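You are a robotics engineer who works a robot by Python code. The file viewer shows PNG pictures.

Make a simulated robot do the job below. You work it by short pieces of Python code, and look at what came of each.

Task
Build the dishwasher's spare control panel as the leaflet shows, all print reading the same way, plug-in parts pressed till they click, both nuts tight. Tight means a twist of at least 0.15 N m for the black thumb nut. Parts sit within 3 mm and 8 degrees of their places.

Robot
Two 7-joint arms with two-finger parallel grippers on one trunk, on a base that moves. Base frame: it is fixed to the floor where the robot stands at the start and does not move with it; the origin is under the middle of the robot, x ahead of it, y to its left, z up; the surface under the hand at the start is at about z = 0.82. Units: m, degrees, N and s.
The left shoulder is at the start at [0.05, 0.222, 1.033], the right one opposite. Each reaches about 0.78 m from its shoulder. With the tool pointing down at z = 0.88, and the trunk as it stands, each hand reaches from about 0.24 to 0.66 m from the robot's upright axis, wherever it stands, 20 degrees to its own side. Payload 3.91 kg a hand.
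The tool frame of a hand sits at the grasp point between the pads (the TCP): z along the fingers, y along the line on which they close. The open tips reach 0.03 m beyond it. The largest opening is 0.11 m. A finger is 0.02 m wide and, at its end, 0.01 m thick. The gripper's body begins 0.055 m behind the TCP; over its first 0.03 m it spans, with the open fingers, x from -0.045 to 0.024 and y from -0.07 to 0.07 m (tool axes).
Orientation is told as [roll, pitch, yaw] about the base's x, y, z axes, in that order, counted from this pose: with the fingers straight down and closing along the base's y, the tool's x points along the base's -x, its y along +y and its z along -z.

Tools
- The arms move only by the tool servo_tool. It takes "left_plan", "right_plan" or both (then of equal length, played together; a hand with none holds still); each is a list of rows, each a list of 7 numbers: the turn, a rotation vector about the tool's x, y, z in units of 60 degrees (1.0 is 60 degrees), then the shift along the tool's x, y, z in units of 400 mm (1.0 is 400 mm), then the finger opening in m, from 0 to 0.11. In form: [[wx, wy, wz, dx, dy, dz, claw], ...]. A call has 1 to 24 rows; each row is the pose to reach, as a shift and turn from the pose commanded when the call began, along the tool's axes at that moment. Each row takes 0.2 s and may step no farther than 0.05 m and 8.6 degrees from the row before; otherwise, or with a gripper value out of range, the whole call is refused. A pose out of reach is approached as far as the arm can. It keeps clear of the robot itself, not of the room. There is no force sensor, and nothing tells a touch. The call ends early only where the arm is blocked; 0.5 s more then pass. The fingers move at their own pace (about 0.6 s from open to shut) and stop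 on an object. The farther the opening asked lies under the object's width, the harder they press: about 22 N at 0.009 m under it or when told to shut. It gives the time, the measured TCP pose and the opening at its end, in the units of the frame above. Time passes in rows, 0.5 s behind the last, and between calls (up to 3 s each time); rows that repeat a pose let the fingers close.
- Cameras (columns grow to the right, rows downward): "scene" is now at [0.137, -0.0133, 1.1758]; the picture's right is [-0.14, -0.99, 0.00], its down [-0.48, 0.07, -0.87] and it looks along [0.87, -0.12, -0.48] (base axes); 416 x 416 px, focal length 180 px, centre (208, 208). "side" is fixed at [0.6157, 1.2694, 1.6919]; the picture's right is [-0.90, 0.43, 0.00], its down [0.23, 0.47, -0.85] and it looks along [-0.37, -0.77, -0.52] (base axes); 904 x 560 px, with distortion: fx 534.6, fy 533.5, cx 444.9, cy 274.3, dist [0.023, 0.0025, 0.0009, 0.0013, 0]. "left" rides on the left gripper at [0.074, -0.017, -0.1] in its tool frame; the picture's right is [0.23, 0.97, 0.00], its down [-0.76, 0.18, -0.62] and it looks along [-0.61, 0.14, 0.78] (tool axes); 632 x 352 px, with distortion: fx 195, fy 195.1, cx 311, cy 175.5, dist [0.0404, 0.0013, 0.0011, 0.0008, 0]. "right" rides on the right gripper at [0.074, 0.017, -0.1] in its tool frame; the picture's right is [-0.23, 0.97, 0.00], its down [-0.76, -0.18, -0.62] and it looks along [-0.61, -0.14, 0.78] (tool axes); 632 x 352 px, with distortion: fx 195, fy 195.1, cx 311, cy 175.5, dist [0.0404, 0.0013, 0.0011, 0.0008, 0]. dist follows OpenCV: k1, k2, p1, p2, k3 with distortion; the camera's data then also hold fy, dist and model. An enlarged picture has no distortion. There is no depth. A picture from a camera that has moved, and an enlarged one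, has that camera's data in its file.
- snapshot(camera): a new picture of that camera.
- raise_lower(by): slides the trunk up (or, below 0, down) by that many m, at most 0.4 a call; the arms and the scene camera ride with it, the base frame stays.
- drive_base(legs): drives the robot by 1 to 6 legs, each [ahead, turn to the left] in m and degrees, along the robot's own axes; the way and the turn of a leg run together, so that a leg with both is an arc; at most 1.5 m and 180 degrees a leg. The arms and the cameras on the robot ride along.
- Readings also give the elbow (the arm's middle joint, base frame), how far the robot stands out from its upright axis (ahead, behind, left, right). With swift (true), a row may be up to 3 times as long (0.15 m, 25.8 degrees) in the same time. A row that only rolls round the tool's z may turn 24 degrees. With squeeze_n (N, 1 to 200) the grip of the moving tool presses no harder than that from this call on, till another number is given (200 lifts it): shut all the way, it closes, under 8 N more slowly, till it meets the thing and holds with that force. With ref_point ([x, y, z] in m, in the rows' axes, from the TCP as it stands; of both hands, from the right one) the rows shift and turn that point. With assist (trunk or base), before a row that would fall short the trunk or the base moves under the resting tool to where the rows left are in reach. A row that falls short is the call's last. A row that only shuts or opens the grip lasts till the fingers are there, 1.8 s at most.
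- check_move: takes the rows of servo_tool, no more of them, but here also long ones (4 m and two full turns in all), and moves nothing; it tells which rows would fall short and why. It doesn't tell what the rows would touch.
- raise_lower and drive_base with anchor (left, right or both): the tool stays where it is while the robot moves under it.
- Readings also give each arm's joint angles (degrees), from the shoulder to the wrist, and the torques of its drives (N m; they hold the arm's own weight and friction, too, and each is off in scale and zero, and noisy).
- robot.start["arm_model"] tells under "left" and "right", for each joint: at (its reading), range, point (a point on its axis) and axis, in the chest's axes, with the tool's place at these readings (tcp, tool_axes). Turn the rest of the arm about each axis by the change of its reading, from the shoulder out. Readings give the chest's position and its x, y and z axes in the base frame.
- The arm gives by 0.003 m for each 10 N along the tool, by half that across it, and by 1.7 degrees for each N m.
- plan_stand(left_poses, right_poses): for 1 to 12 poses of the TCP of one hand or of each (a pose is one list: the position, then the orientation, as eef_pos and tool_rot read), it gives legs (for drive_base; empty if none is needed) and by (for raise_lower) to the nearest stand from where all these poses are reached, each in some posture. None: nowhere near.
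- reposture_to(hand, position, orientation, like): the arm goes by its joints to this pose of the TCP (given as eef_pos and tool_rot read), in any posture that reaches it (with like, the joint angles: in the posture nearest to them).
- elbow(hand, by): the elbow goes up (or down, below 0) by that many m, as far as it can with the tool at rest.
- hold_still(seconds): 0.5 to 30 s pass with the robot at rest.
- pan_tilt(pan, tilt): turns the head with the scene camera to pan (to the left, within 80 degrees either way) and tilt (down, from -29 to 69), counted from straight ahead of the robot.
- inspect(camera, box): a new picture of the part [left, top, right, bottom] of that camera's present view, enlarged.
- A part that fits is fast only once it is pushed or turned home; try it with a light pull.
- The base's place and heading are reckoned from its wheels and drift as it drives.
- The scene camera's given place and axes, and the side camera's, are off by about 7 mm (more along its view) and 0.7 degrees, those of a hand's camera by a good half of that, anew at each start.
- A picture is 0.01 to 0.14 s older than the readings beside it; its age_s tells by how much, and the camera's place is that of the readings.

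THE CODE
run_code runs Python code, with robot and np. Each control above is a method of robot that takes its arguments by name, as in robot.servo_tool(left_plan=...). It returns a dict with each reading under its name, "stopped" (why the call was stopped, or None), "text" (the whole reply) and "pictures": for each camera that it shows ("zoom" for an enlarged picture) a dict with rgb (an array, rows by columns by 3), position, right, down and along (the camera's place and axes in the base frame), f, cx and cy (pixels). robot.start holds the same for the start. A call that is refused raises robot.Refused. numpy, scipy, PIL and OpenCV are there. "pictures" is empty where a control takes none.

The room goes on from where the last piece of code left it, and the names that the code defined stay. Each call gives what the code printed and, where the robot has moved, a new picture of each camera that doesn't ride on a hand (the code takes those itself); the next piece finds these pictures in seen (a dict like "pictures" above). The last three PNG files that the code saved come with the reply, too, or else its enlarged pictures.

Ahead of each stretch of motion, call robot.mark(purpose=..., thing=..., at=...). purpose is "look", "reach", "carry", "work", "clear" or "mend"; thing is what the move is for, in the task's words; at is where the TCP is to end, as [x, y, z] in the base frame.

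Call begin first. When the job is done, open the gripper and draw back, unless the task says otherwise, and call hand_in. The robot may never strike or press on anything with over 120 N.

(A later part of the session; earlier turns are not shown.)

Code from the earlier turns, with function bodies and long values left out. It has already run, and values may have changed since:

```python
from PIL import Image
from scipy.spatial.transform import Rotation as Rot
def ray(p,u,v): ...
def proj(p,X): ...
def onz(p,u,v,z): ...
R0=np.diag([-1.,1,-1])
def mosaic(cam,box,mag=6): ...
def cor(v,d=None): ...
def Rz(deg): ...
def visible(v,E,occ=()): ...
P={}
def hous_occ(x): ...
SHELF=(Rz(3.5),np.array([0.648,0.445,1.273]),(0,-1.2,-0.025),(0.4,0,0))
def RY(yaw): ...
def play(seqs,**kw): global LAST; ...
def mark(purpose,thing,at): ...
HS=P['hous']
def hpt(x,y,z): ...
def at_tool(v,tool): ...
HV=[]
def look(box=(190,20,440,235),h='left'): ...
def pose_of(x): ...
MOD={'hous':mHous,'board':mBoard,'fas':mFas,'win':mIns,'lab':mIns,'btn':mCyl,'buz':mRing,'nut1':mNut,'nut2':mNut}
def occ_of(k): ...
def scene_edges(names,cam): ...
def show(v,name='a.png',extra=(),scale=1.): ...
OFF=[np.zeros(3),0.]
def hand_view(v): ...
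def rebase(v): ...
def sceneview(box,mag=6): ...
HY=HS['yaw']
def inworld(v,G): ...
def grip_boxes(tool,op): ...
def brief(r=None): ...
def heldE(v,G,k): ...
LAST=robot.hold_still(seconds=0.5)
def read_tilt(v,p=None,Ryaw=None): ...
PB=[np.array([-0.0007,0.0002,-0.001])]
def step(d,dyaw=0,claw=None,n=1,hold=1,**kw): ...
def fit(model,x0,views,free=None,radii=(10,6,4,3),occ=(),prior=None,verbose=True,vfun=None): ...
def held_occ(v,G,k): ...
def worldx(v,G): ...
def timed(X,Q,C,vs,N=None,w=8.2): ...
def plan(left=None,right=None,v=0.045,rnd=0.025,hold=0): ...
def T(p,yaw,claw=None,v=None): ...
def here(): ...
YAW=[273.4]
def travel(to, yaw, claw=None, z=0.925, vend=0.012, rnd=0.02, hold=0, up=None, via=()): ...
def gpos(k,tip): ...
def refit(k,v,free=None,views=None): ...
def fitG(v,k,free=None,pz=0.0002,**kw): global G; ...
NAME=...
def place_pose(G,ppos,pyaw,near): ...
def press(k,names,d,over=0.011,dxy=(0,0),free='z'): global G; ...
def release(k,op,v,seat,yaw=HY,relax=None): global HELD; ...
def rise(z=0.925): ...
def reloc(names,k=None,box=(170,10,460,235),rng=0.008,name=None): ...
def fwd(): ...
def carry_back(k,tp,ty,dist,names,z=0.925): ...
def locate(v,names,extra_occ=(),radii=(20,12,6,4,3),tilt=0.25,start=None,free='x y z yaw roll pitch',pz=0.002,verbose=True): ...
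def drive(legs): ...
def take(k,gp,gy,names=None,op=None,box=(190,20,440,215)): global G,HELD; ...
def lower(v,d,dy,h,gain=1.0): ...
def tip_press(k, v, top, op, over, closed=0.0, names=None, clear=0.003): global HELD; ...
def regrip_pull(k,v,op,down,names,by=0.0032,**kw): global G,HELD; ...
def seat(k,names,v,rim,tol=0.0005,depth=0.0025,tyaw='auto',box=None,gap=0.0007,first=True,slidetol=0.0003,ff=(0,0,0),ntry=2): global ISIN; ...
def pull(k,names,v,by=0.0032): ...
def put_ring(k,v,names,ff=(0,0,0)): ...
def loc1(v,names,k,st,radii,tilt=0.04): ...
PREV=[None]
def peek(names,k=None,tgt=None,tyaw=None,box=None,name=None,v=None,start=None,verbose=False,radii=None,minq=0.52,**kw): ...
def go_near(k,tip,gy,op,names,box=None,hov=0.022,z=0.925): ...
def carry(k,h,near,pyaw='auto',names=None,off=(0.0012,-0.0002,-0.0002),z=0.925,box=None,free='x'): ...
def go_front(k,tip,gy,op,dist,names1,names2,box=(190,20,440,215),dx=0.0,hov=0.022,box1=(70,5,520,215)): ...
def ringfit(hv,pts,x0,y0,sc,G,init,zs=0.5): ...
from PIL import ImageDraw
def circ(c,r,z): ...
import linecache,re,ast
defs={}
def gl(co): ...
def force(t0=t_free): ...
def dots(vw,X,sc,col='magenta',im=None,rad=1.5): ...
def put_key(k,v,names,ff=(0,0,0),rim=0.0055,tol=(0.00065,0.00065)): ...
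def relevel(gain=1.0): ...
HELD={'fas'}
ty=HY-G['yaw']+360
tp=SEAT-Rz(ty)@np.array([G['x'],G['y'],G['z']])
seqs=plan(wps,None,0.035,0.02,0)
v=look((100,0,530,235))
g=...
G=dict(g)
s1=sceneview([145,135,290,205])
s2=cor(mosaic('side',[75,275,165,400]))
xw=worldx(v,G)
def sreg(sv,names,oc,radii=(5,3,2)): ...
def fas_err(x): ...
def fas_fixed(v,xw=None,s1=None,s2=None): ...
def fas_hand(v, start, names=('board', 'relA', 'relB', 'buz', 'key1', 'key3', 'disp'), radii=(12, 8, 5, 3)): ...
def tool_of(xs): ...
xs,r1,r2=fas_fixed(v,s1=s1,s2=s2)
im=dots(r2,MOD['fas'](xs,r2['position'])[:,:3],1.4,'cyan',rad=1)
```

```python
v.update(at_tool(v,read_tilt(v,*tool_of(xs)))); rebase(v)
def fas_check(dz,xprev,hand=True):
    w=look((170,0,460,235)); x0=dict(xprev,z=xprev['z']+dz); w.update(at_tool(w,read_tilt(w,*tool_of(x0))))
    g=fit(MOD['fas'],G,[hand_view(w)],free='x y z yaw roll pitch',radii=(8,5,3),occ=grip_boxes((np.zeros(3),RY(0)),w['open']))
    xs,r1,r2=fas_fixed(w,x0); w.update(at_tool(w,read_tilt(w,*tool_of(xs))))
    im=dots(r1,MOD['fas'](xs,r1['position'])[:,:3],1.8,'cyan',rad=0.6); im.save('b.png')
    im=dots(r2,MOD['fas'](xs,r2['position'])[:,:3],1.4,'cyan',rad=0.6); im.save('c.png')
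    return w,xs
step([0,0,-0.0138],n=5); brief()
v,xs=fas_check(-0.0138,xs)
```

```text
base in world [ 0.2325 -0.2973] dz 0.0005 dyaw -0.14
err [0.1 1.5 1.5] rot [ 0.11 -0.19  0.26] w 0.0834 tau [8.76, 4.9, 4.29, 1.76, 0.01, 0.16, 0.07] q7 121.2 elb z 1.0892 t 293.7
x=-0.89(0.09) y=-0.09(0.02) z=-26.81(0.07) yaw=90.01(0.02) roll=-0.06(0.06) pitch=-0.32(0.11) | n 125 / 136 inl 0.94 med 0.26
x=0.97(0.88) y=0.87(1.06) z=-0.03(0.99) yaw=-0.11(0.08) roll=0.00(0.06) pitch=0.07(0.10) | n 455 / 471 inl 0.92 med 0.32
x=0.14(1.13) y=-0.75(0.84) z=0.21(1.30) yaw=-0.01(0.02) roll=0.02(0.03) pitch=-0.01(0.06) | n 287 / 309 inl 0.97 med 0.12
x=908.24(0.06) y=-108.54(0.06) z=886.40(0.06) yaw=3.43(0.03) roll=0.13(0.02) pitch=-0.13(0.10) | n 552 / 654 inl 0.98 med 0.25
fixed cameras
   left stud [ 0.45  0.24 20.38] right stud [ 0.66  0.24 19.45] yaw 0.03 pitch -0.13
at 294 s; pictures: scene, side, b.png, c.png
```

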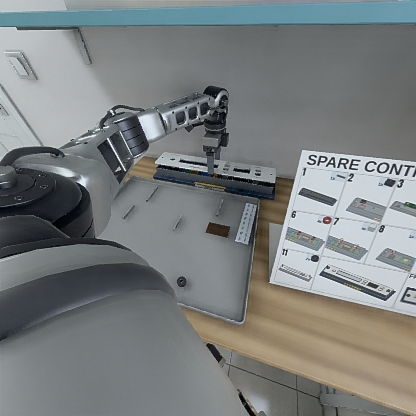

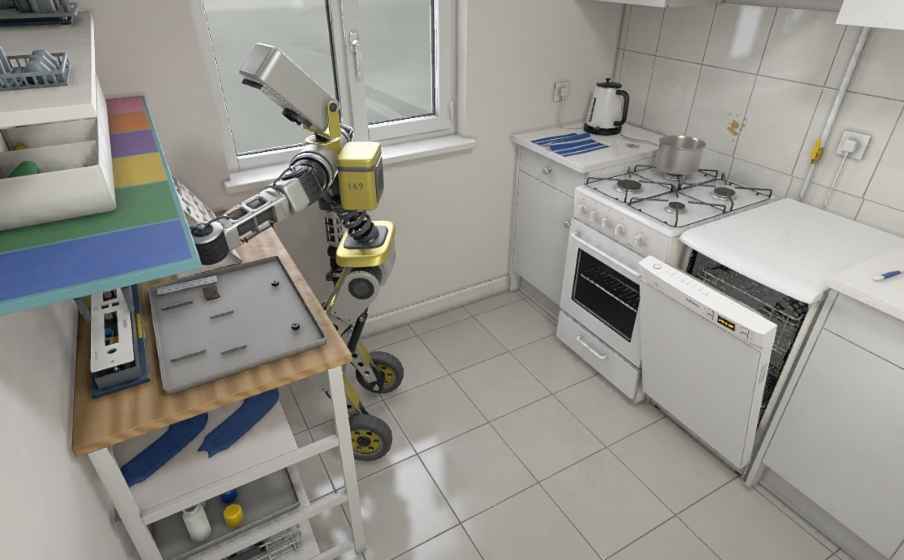

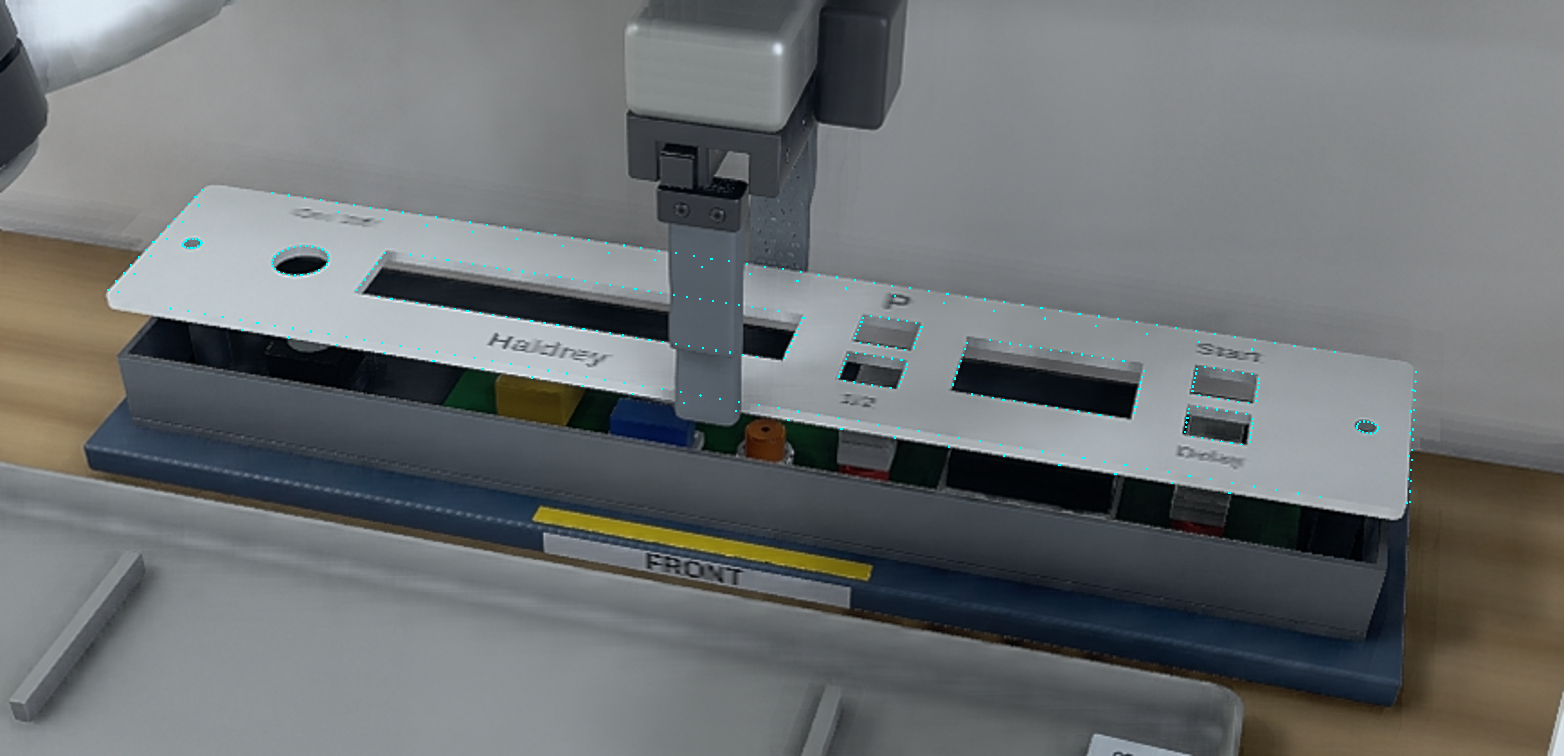

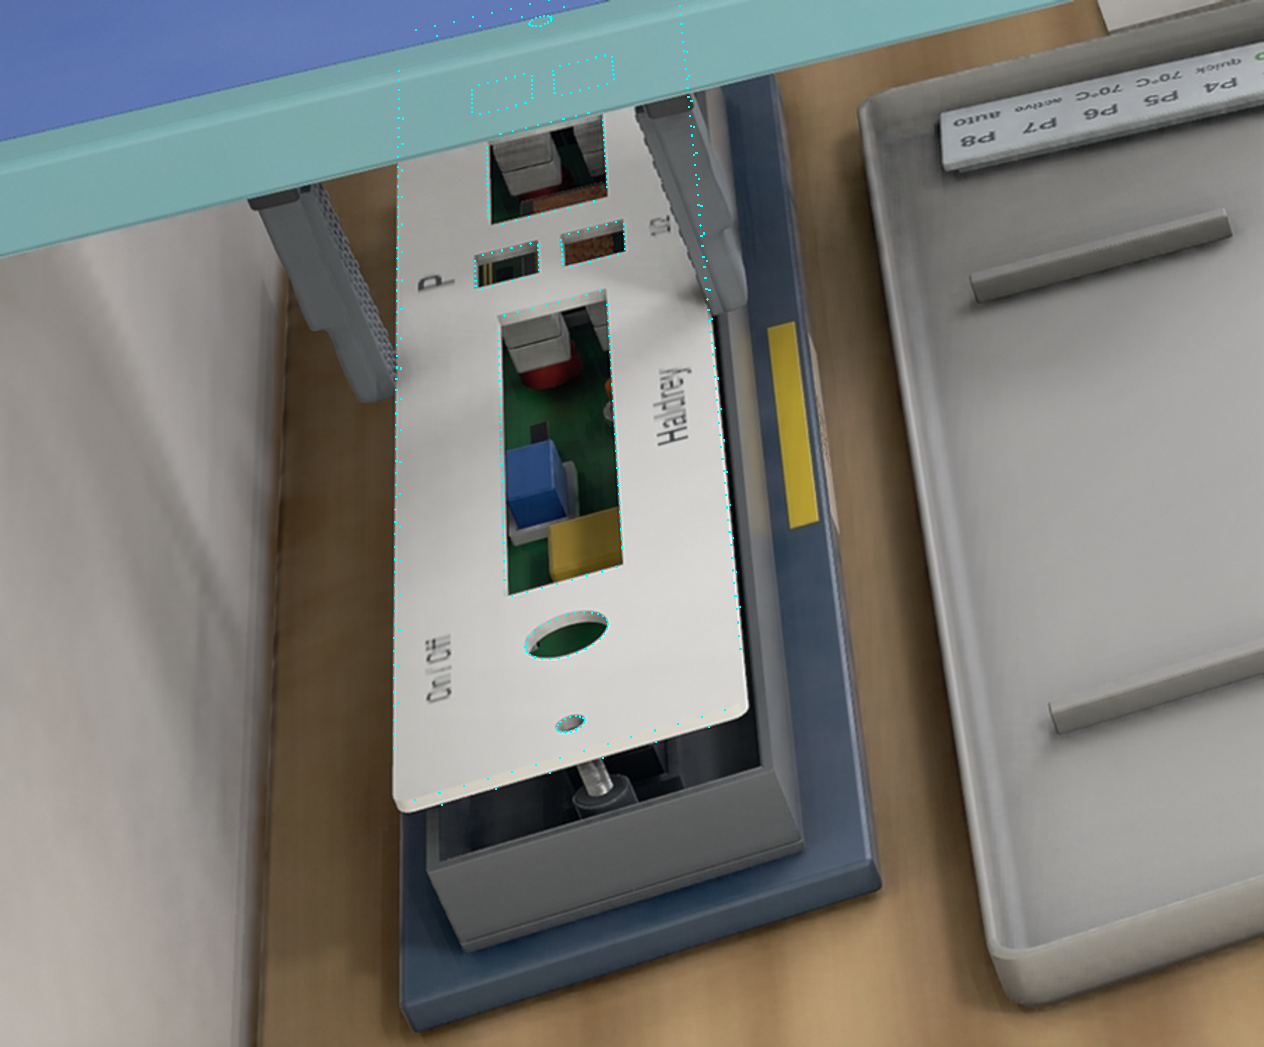

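```python
mark('work',NAME['fas'],[tp[0],tp[1],0.8933])
step([-0.0005,-0.0002,-0.008],n=4); brief()
v,xs=fas_check(-0.008,xs)
```

```text
err [-0.6  0.8  1.2] rot [ 0.11 -0.19  0.26] w 0.0834 tau [8.9, 4.1, 4.37, 1.87, -0.09, -0.03, 0.08] q7 121.4 elb z 1.0852 t 294.9
x=-0.89(0.08) y=-0.07(0.02) z=-26.79(0.06) yaw=90.02(0.02) roll=-0.05(0.06) pitch=-0.24(0.11) | n 135 / 136 inl 0.95 med 0.33
x=-0.02(1.04) y=0.65(1.30) z=0.06(1.06) yaw=-0.10(0.09) roll=-0.02(0.07) pitch=0.01(0.11) | n 286 / 300 inl 0.93 med 0.24
x=0.03(1.18) y=-0.64(0.96) z=0.26(1.35) yaw=-0.01(0.03) roll=0.02(0.03) pitch=-0.02(0.07) | n 213 / 233 inl 0.97 med 0.09
x=907.11(0.07) y=-109.05(0.06) z=879.08(0.07) yaw=3.47(0.03) roll=0.19(0.02) pitch=-0.23(0.10) | n 567 / 656 inl 0.92 med 0.34
fixed cameras
   left stud [-0.85 -0.21 13.27] right stud [-0.35 -0.21 11.92] yaw 0.068 pitch -0.23
at 295 s; pictures: scene, side, b.png, c.png
```

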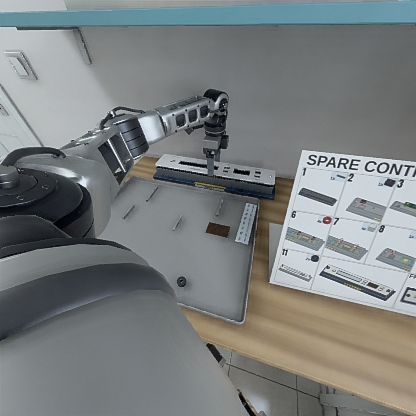

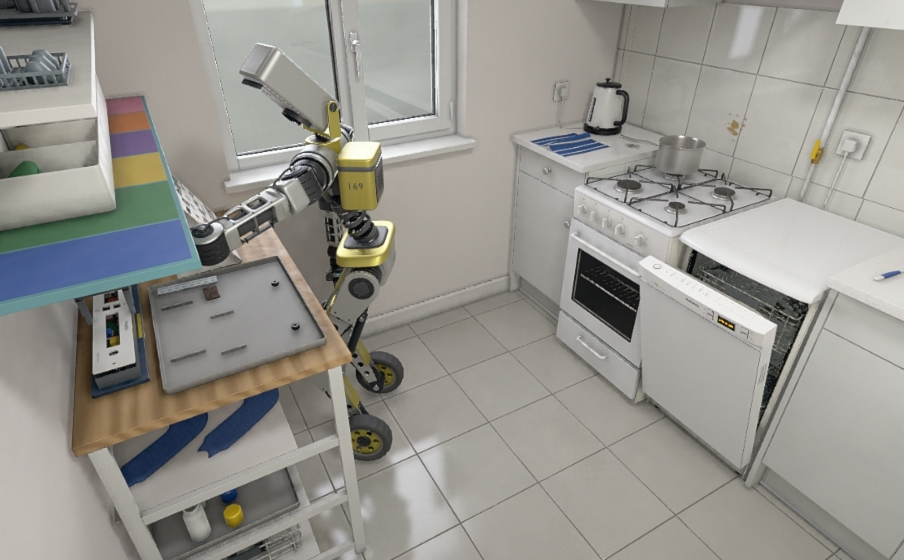

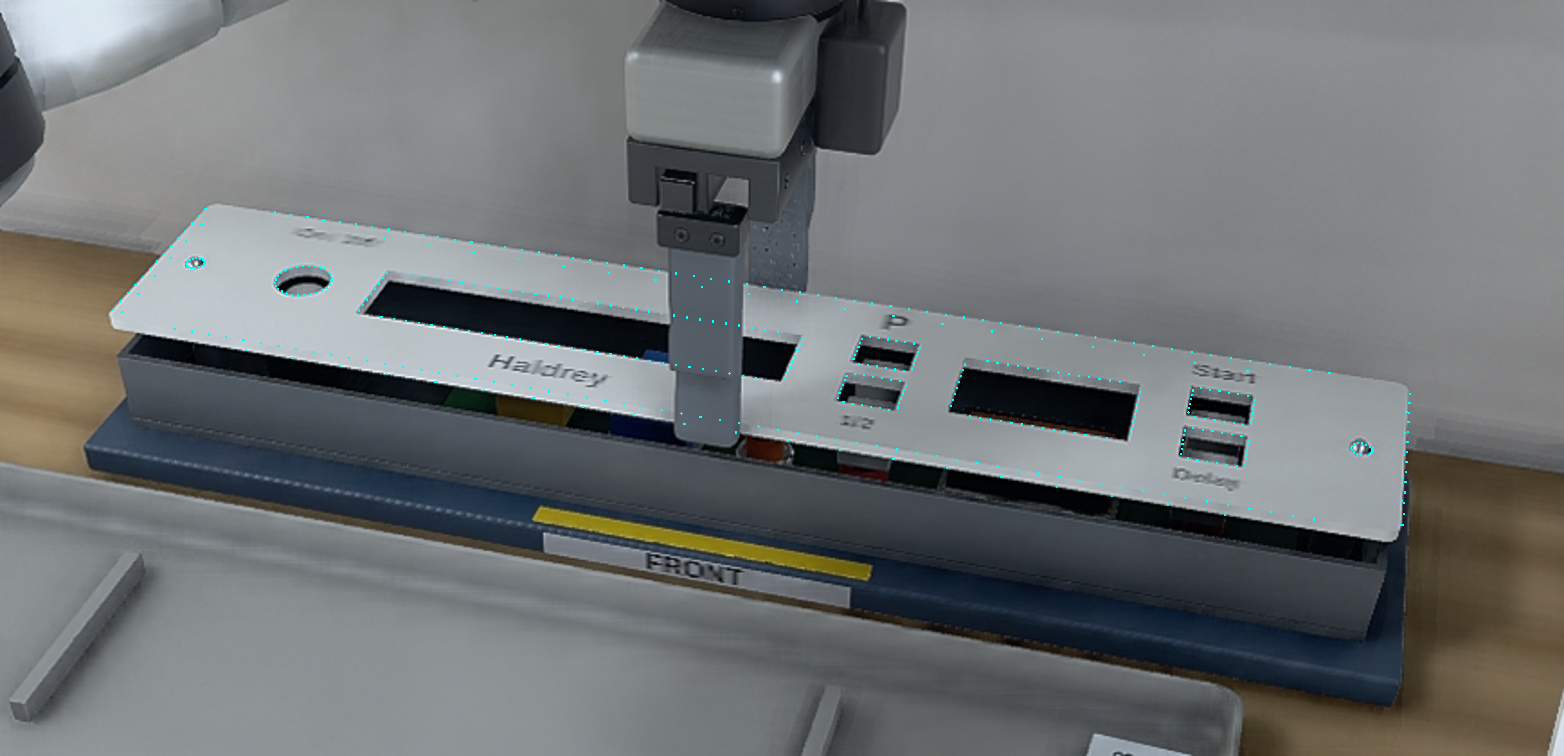

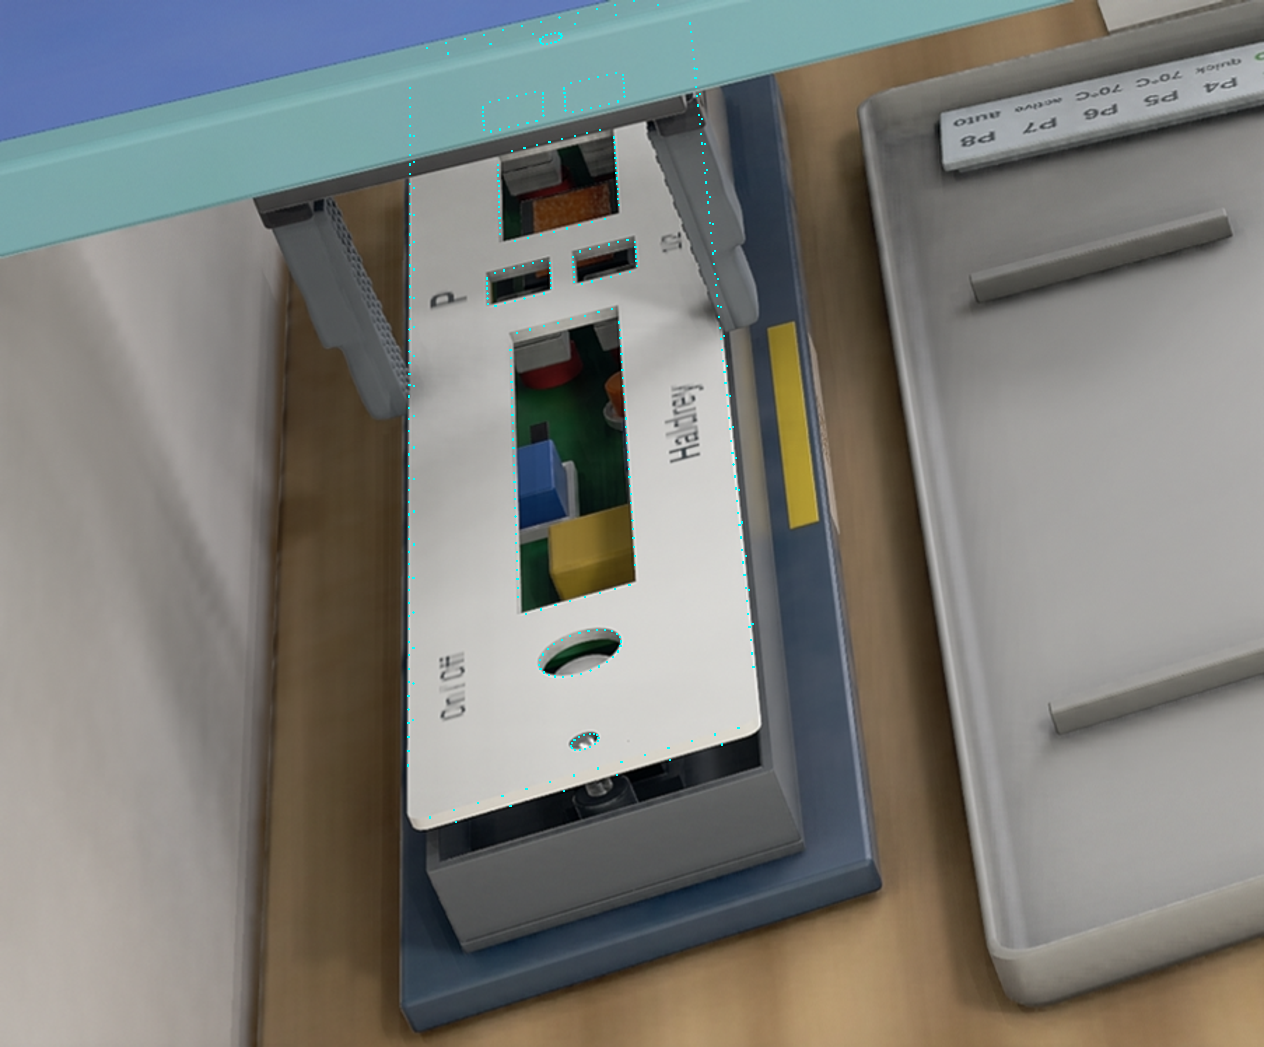

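```python
step([0.0003,0,-0.0138],n=6); brief()
v,xs=fas_check(-0.0126,xs)
```

```text
err [-0.2 -0.2  3.3] rot [ 0.01 -0.1   0.26] w 0.0834 tau [8.2, 3.52, 3.45, 1.19, -0.06, 0.13, -0.01] q7 121.0 elb z 1.0825 t 296.4
x=-0.94(0.09) y=-0.04(0.02) z=-26.75(0.07) yaw=90.02(0.02) roll=0.03(0.07) pitch=-0.10(0.12) | n 126 / 136 inl 0.91 med 0.38
x=1.06(0.96) y=-0.39(1.19) z=-0.32(1.11) yaw=-0.04(0.09) roll=0.06(0.07) pitch=0.06(0.11) | n 215 / 217 inl 0.89 med 0.34
x=0.08(1.32) y=0.73(1.13) z=-0.20(1.37) yaw=-0.01(0.03) roll=-0.02(0.03) pitch=-0.01(0.07) | n 158 / 158 inl 0.99 med 0.11
x=907.60(0.06) y=-109.04(0.06) z=866.40(0.07) yaw=3.39(0.03) roll=0.05(0.02) pitch=-0.19(0.10) | n 531 / 650 inl 0.95 med 0.23
fixed cameras
   left stud [-0.06 -0.23  0.08] right stud [-0.16 -0.23 -0.25] yaw -0.014 pitch -0.19
at 296 s; pictures: scene, side, b.png, c.png
```

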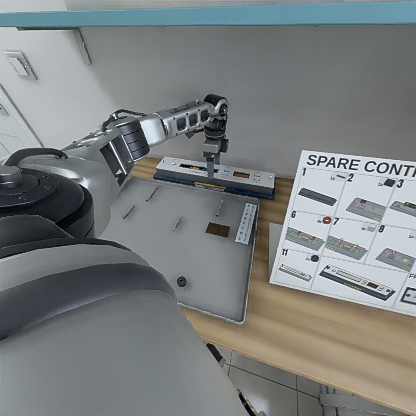

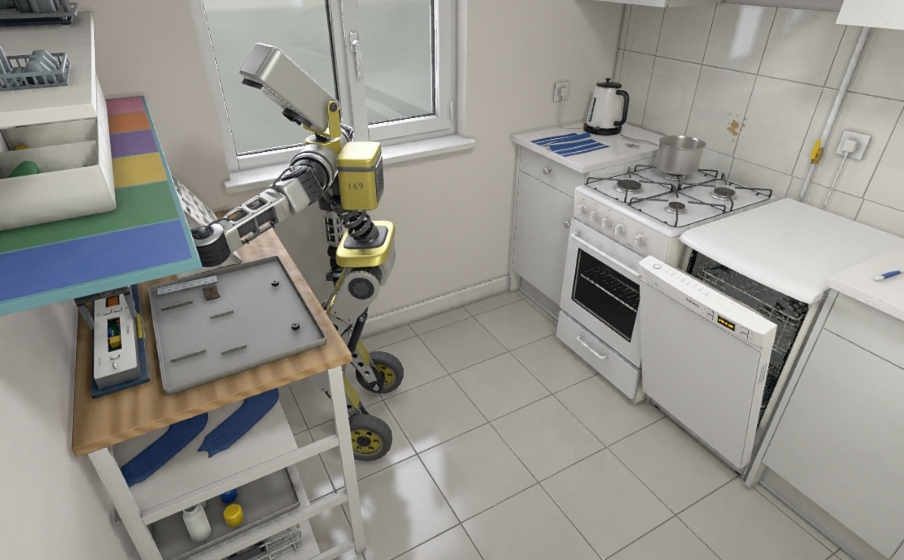

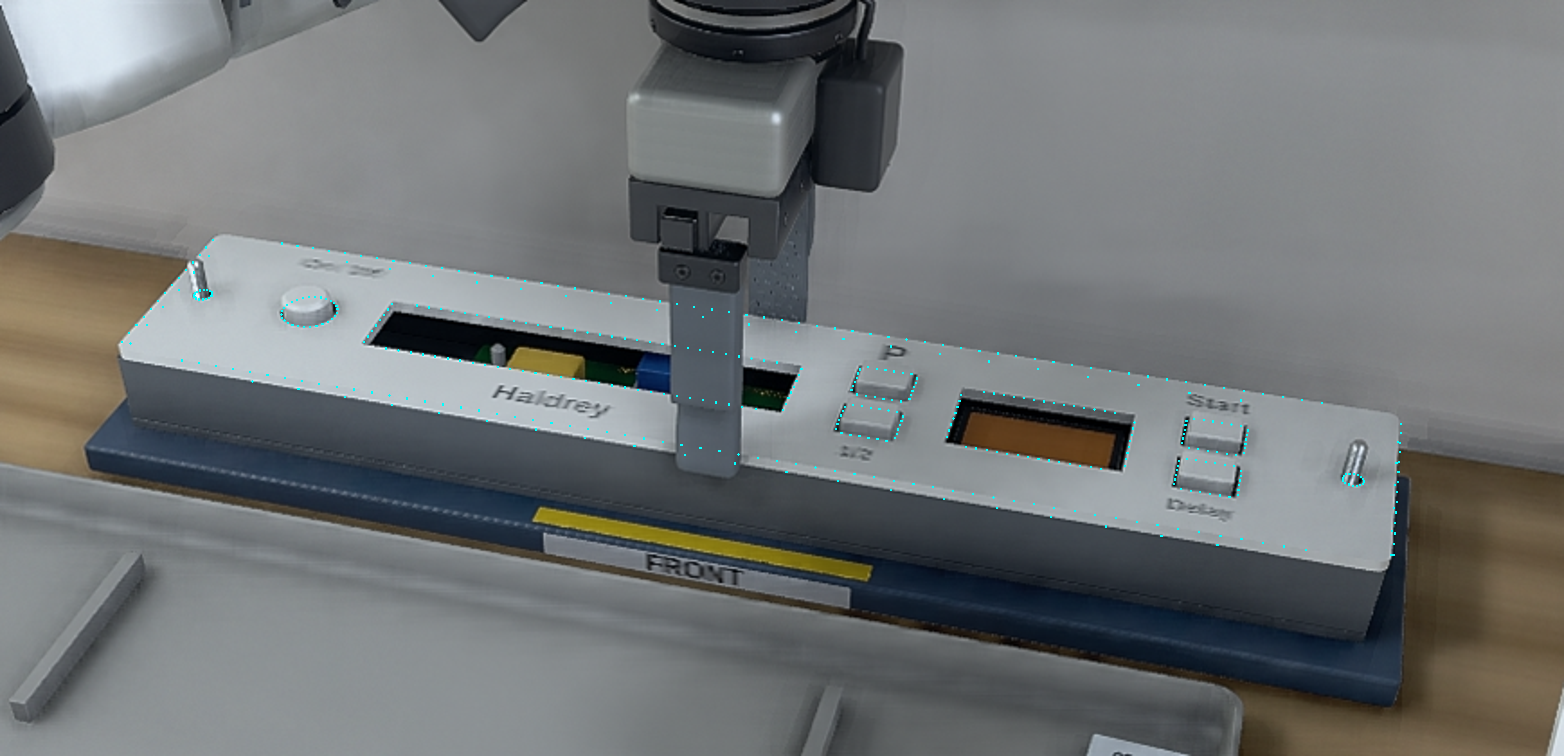

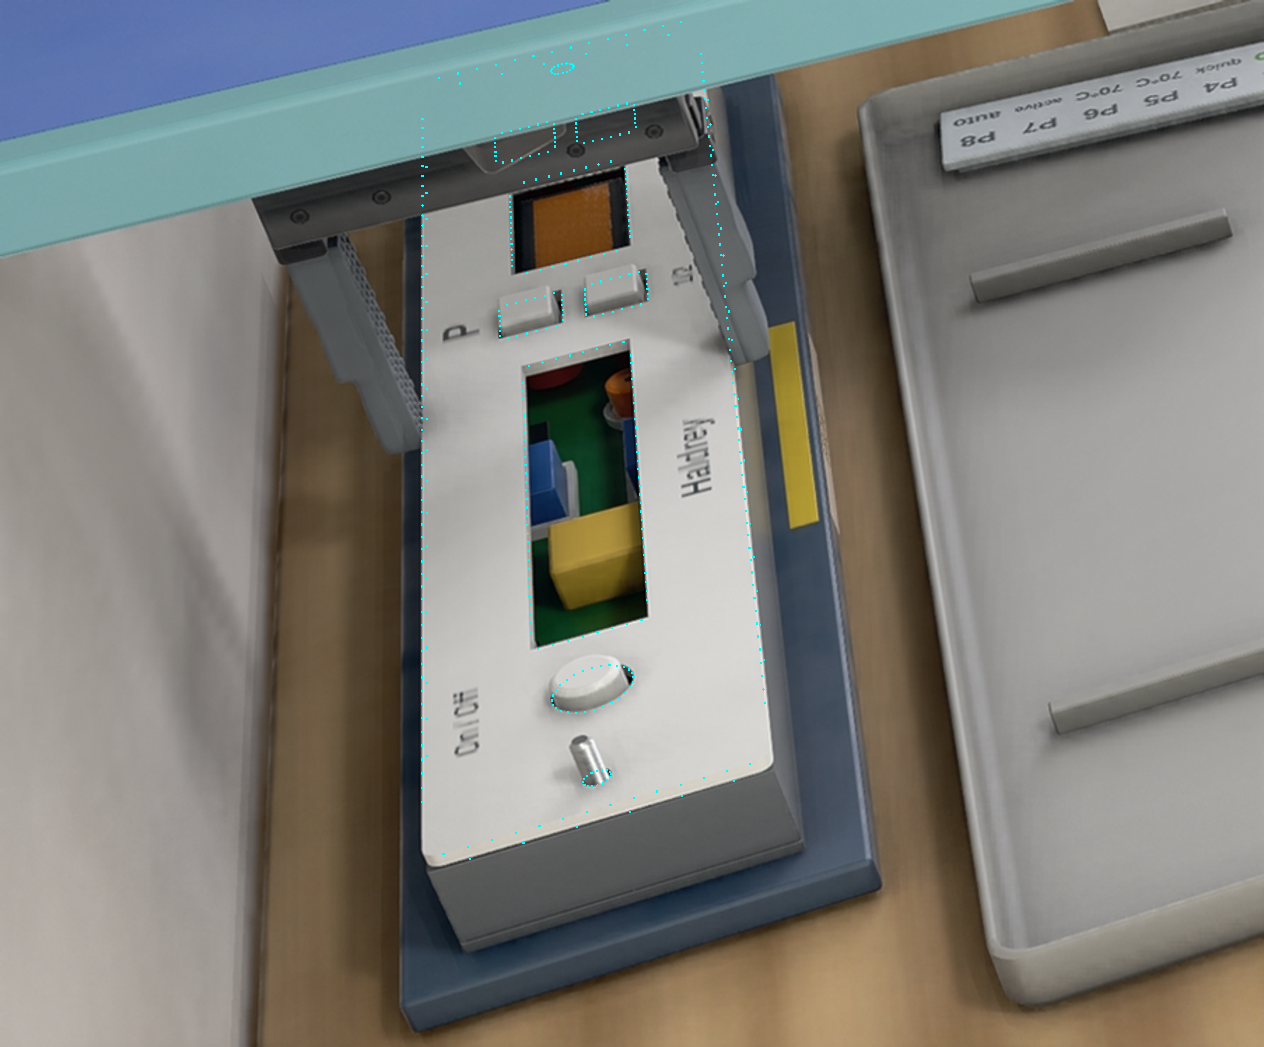

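```python
FAS=dict(P['fas']); FAS.update(x=xs['x'],y=xs['y'],z=HS['z']+0.0037,yaw=HY)
s1w=sceneview([195,140,345,300]); s2w=cor(mosaic('side',[130,160,290,320]))
t,R=pose_of(FAS); fb=[(R,t,(-.0415,-.221,-.0035),(.0415,.221,-.0008))]; hb=grip_boxes(v['tool'],v['open'])+[(v['tool'][1],v['tool'][0],(-.05,-.075,-.25),(.1,.075,-.055)),SHELF]
P['fas']=FAS
s1w=sreg(s1w,['hous','fas','lab','win'],fb+hb+hous_occ(HS)); s2w=sreg(s2w,['lab','win','nut2'],fb+hb)
dots(s1w,scene_edges(['lab','win'],s1w['position'])[:,:3],1.3,rad=1).save('b.png'); dots(s2w,scene_edges(['lab','win'],s2w['position'])[:,:3],1.3,rad=1).save('c.png')
vk=[a for a in HV if np.linalg.norm(a['tool'][0]-[0.7912,-0.0964,0.9251])<0.002][-1]
for p_ in[(10,90),(60,200),(105,295)]: print('right rim outer',onz(vk,p_[0]/.6,p_[1]/.6,0.8405))
vk=[a for a in HV if np.linalg.norm(a['tool'][0]-[0.5052,-0.2425,0.8774])<0.002][-1]
for p_ in[(0,377),(200,222),(480,5)]: print('right rim outer',onz(vk,p_[0]/.7,p_[1]/.7,0.8405))
for p_ in[(0,398),(200,238),(495,5)]: print('right rim inner',onz(vk,p_[0]/.7,p_[1]/.7,0.8395))
```

```text
x=-0.05(0.22) y=0.60(0.47) z=0.29(0.68) yaw=-0.11(0.03) roll=-0.01(0.04) pitch=0.04(0.05) | n 519 / 564 inl 0.98 med 0.28
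x=-0.76(1.63) y=-0.24(0.99) z=0.25(1.26) yaw=-0.04(0.05) roll=0.02(0.05) pitch=-0.10(0.04) | n 248 / 262 inl 0.93 med 0.21
right rim outer [ 0.781  -0.3021  0.8405]
right rim outer [ 0.8022 -0.3012  0.8405]
right rim outer [ 0.8236 -0.2999  0.8405]
right rim outer [ 0.5938 -0.3141  0.8405]
right rim outer [ 0.545  -0.3171  0.8405]
right rim outer [ 0.4923 -0.3203  0.8405]
right rim inner [ 0.598  -0.3116  0.8395]
right rim inner [ 0.5473 -0.3155  0.8395]
right rim inner [ 0.4907 -0.3195  0.8395]
at 296 s; pictures: b.png, c.png
```

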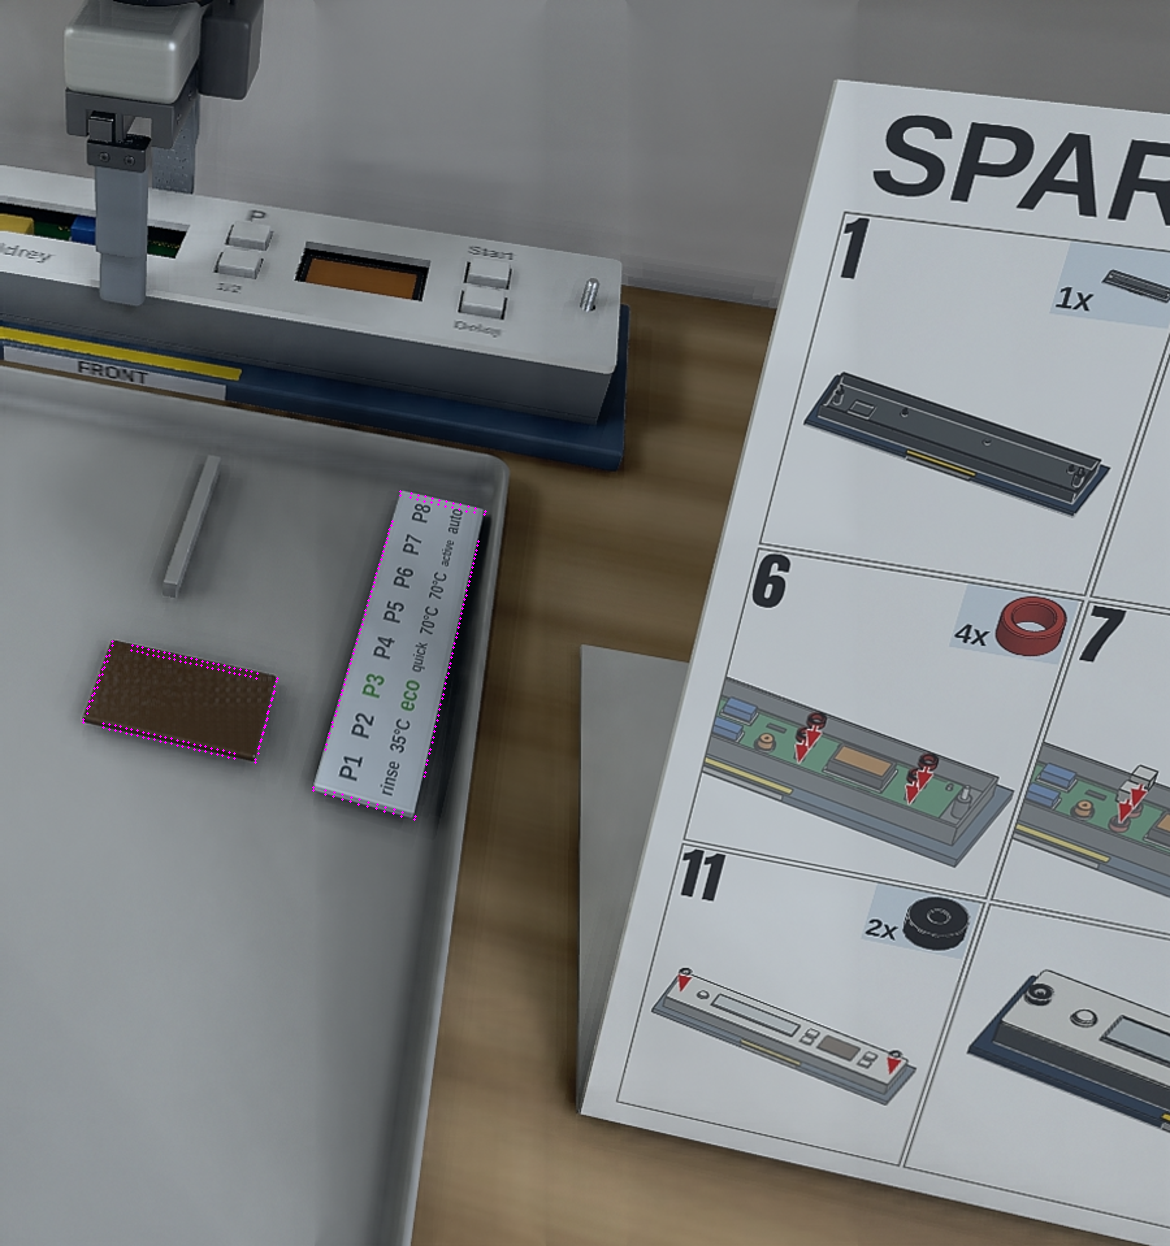

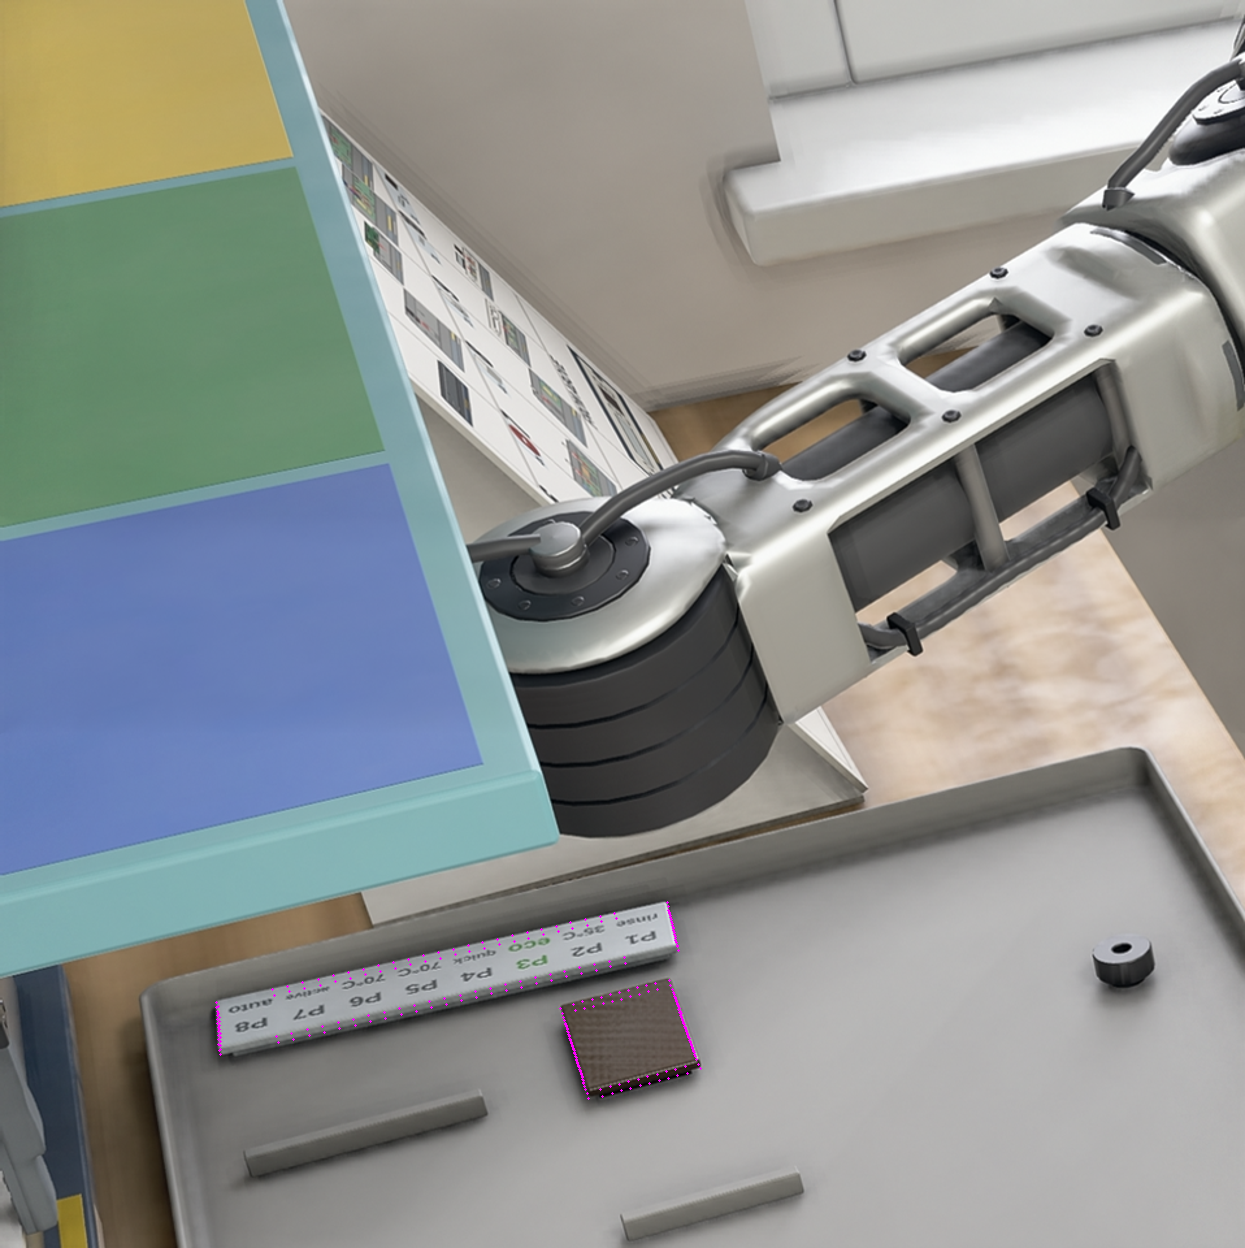

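```python
print(defs['tri'][-1][1]); print(defs['ray'][-1][1])
def rr(vw,p,sc): return ray(vw,(p[0])/sc-0.5,(p[1])/sc-0.5)
def tri2(a,b):
    A=np.zeros((3,3)); B=np.zeros(3)
    for o,d in(a,b):
        d=d/np.linalg.norm(d); M=np.eye(3)-np.outer(d,d); A+=M; B+=M@o
    X=np.linalg.solve(A,B); return X,[np.linalg.norm(np.cross(X-o,d/np.linalg.norm(d))) for o,d in(a,b)]
print('leaflet foot',tri2(rr(s1w,(578,1112),1.3),rr(s2w,(866,790),1.3)))
print('stand back corner',onz(s1w,582/1.3,646/1.3,0.823),onz(s2w,371/1.3,922/1.3,0.823))
o1,da=rr(s1w,(578,1112),1.3); _,db=rr(s1w,(835,80),1.3); nn=np.cross(da,db)
for p_ in[(545,502),(415,390),(800,722)]:
    o2_,d2=rr(s2w,p_,1.3); print('edge',o2_+d2*((o1-o2_)@nn)/(d2@nn))
for p_ in[(487,700),(470,830),(452,960),(505,540)]: print('rim outer (scene)',onz(s1w,p_[0]/1.3,p_[1]/1.3,0.8405))
for p_ in[(380,925),(660,858),(900,800)]: print('rim outer (side)',onz(s2w,p_[0]/1.3,p_[1]/1.3,0.8405))
x=fit(MOD['lab'],P['lab'],[s1w,s2w],free='x y yaw L W H T',radii=(4,3,2)); x=fit(MOD['win'],P['win'],[s1w,s2w],free='x y yaw L W H T',radii=(4,3,2))
print([b for a,b in defs.get('insL',[])][-1:]); 
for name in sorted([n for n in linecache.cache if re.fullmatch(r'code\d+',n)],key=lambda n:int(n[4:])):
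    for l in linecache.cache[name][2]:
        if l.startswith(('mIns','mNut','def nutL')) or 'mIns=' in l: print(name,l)
print(defs['nutL'][-1][1])
```

```text
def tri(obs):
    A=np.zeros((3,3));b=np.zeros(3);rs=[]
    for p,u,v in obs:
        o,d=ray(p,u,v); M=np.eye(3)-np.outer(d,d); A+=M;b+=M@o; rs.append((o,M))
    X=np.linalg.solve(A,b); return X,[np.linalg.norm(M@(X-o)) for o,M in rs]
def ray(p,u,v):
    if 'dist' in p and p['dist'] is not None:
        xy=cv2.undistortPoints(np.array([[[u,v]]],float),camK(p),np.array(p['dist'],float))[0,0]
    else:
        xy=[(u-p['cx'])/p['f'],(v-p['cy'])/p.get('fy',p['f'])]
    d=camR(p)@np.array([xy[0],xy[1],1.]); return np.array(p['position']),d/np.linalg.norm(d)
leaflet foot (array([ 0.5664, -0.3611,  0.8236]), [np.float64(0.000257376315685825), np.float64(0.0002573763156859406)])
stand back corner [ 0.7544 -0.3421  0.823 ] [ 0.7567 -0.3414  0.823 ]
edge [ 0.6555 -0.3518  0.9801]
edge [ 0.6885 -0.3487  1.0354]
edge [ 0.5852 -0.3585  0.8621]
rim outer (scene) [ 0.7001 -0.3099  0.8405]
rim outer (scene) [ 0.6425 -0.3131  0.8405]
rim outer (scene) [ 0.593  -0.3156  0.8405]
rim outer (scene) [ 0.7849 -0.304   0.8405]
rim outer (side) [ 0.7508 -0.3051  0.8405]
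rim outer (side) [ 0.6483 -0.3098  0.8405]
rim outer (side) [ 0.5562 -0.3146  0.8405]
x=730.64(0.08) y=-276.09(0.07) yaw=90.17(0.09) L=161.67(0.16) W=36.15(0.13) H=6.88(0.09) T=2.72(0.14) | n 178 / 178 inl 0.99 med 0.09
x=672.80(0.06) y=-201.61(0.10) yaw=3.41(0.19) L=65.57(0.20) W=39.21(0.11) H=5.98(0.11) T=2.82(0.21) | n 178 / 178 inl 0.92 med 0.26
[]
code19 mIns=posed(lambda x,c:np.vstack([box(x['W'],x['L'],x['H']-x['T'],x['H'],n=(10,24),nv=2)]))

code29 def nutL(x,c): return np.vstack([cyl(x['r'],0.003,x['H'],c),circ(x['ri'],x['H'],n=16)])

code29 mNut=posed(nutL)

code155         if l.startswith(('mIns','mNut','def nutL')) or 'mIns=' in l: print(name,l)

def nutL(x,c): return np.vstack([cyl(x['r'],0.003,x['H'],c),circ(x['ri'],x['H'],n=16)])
at 296 s; pictures: none, as the robot has not moved
```

```python
P['lab'].update(x=0.73064,y=-0.27609,yaw=90.2,L=0.1617,W=0.0362,H=0.0069,T=0.0027); P['win'].update(x=0.6728,y=-0.2016,yaw=3.41,L=0.0656,W=0.0392,H=0.006,T=0.0028)
mark('clear',NAME['fas'],[tp[0],tp[1],0.925]); step([0,0,0.0012],claw=0.094,hold=0); HELD=set()
gp=np.array([0.660,-0.2753,0.8227+0.0305+0.003]); mark('reach',NAME['lab'],gp+[0,0,0.022]); OFF[:]=[np.zeros(3),0.]; YAW[0]=273.4
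travel(gp+[0,0.001,0.022],182,0.0406,z=0.925); brief(); PREV[0]=None
v=look((150,0,500,235)); print(v['meas'][0],v['camtool'][0],v['cmd'][0],PB)
try: v=peek(['lab','win'],v=v,name='a.png')
except RuntimeError as e: print(e)
```

```text
err [ 1.9 -0.8  1.6] rot [ 0.31 -0.29  0.36] w 0.0405 tau [6.66, 3.53, 4.48, 1.74, -0.15, -0.03, 0.03] q7 90.9 elb z 1.0615 t 301.0
[ 0.6619 -0.2751  0.8798] [ 0.6604 -0.2744  0.8789] [ 0.66   -0.2743  0.8782] [array([ 0.    , -0.0007, -0.0005])]
  tool [ 0.6613 -0.2745  0.8784] [  -0.27    0.38 -177.97] -cmd [ 1.29 -0.21  0.25] q 0.66 of 150
at 301 s; pictures: scene, side, a.png
```

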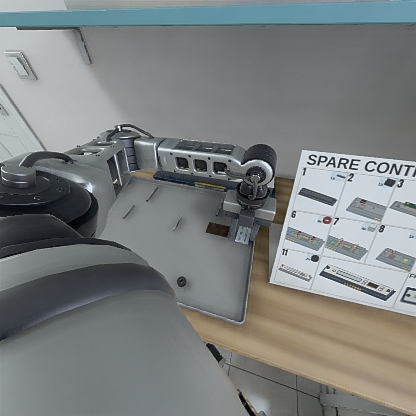

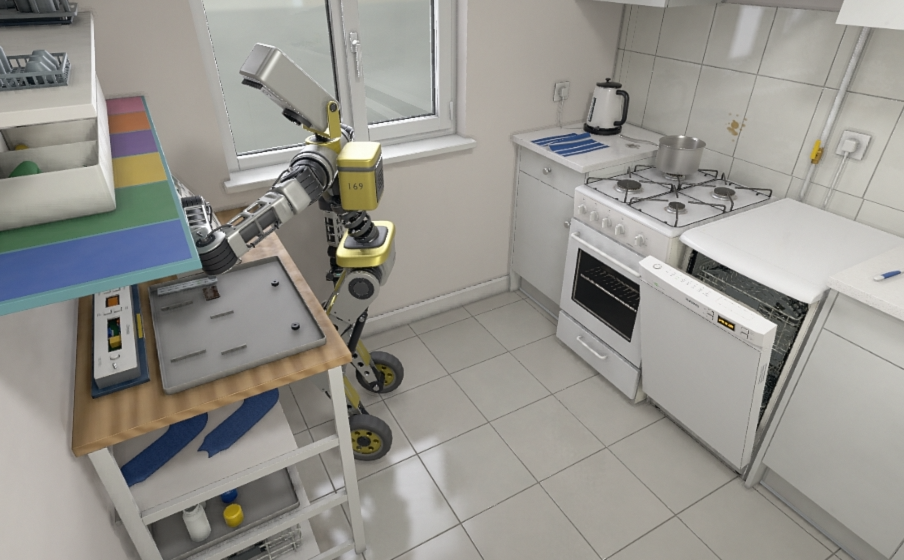

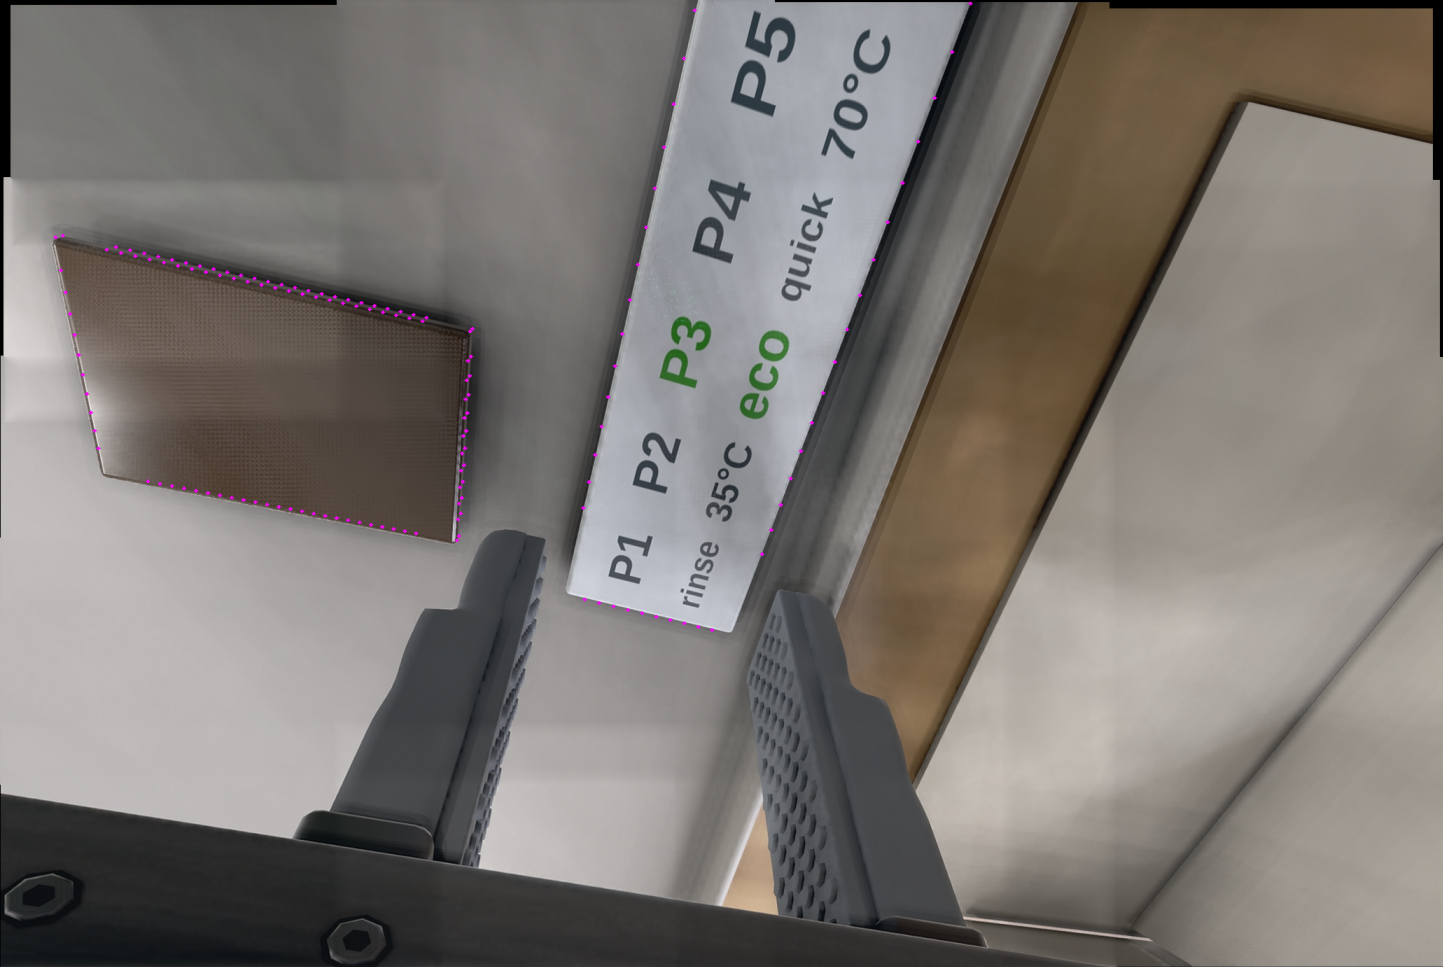

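```python
v=peek(['lab'],v=v,start=v['tool'],radii=(6,4,3))
for p_ in[(1077,5),(960,300),(840,605),(722,902)]: print('rim outer',onz(v,p_[0]/.7,p_[1]/.7,0.8405))
for p_ in[(732,632),(790,480)]: print('strip edge',onz(v,p_[0]/.7,p_[1]/.7,0.8296))
# finger's near face, tip corners
pt,Rt=v['tool']
for p_ in[(779,591),(806,594),(826,604),(834,620),(846,675),(545,539),(495,531),(480,545),(460,600)]:
    o_,d_=ray(v,p_[0]/.7,p_[1]/.7); ol=Rt.T@(o_-pt); dl=Rt.T@d_; print(p_,((ol+dl*(0.010-ol[0])/dl[0])*1000).round(1))
x0,y0=1000,560; cr=v['rgb'][y0:y0+400,x0:x0+400]
im=Image.fromarray((255*(cr/255.)**0.8).astype(np.uint8)).resize((1200,1200),Image.BICUBIC); dr=ImageDraw.Draw(im)
for (yy,zz),col in(((-0.3098,0.8405),'cyan'),((-0.3073,0.8405),'yellow'),((-0.3073,0.8227),'red'),((-0.300,0.8227),'blue')):
    X=np.array([[xx,yy+0.062*(xx-0.67),zz] for xx in np.arange(0.64,0.71,0.005)])
    for p in proj(v,X):
        p=(p+0.5-[x0,y0])*3; dr.ellipse([p[0]-2,p[1]-2,p[0]+2,p[1]+2],fill=col)
im.save('c.png')
```

```text
tool [ 0.6612 -0.2745  0.879 ] [  -0.27    0.38 -177.92] -cmd [ 1.25 -0.16  0.78] q 1.00 of 42
rim outer [ 0.7569 -0.3045  0.8405]
rim outer [ 0.7221 -0.3065  0.8405]
rim outer [ 0.6678 -0.3098  0.8405]
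rim outer [ 0.5785 -0.3149  0.8405]
strip edge [ 0.6502 -0.2944  0.8296]
strip edge [ 0.6848 -0.2944  0.8296]
(779, 591) [10.  20.6 28.8]
(806, 594) [10.  25.8 29.9]
(826, 604) [10.  29.3 27.7]
(834, 620) [10.  29.9 22.5]
(846, 675) [10.  29.   5.7]
(545, 539) [ 10.  -21.1  29.2]
(495, 531) [ 10.  -29.4  28.2]
(480, 545) [ 10.  -30.9  22.3]
(460, 600) [ 10.  -30.6   4.7]
at 301 s; pictures: a.png, c.png
```

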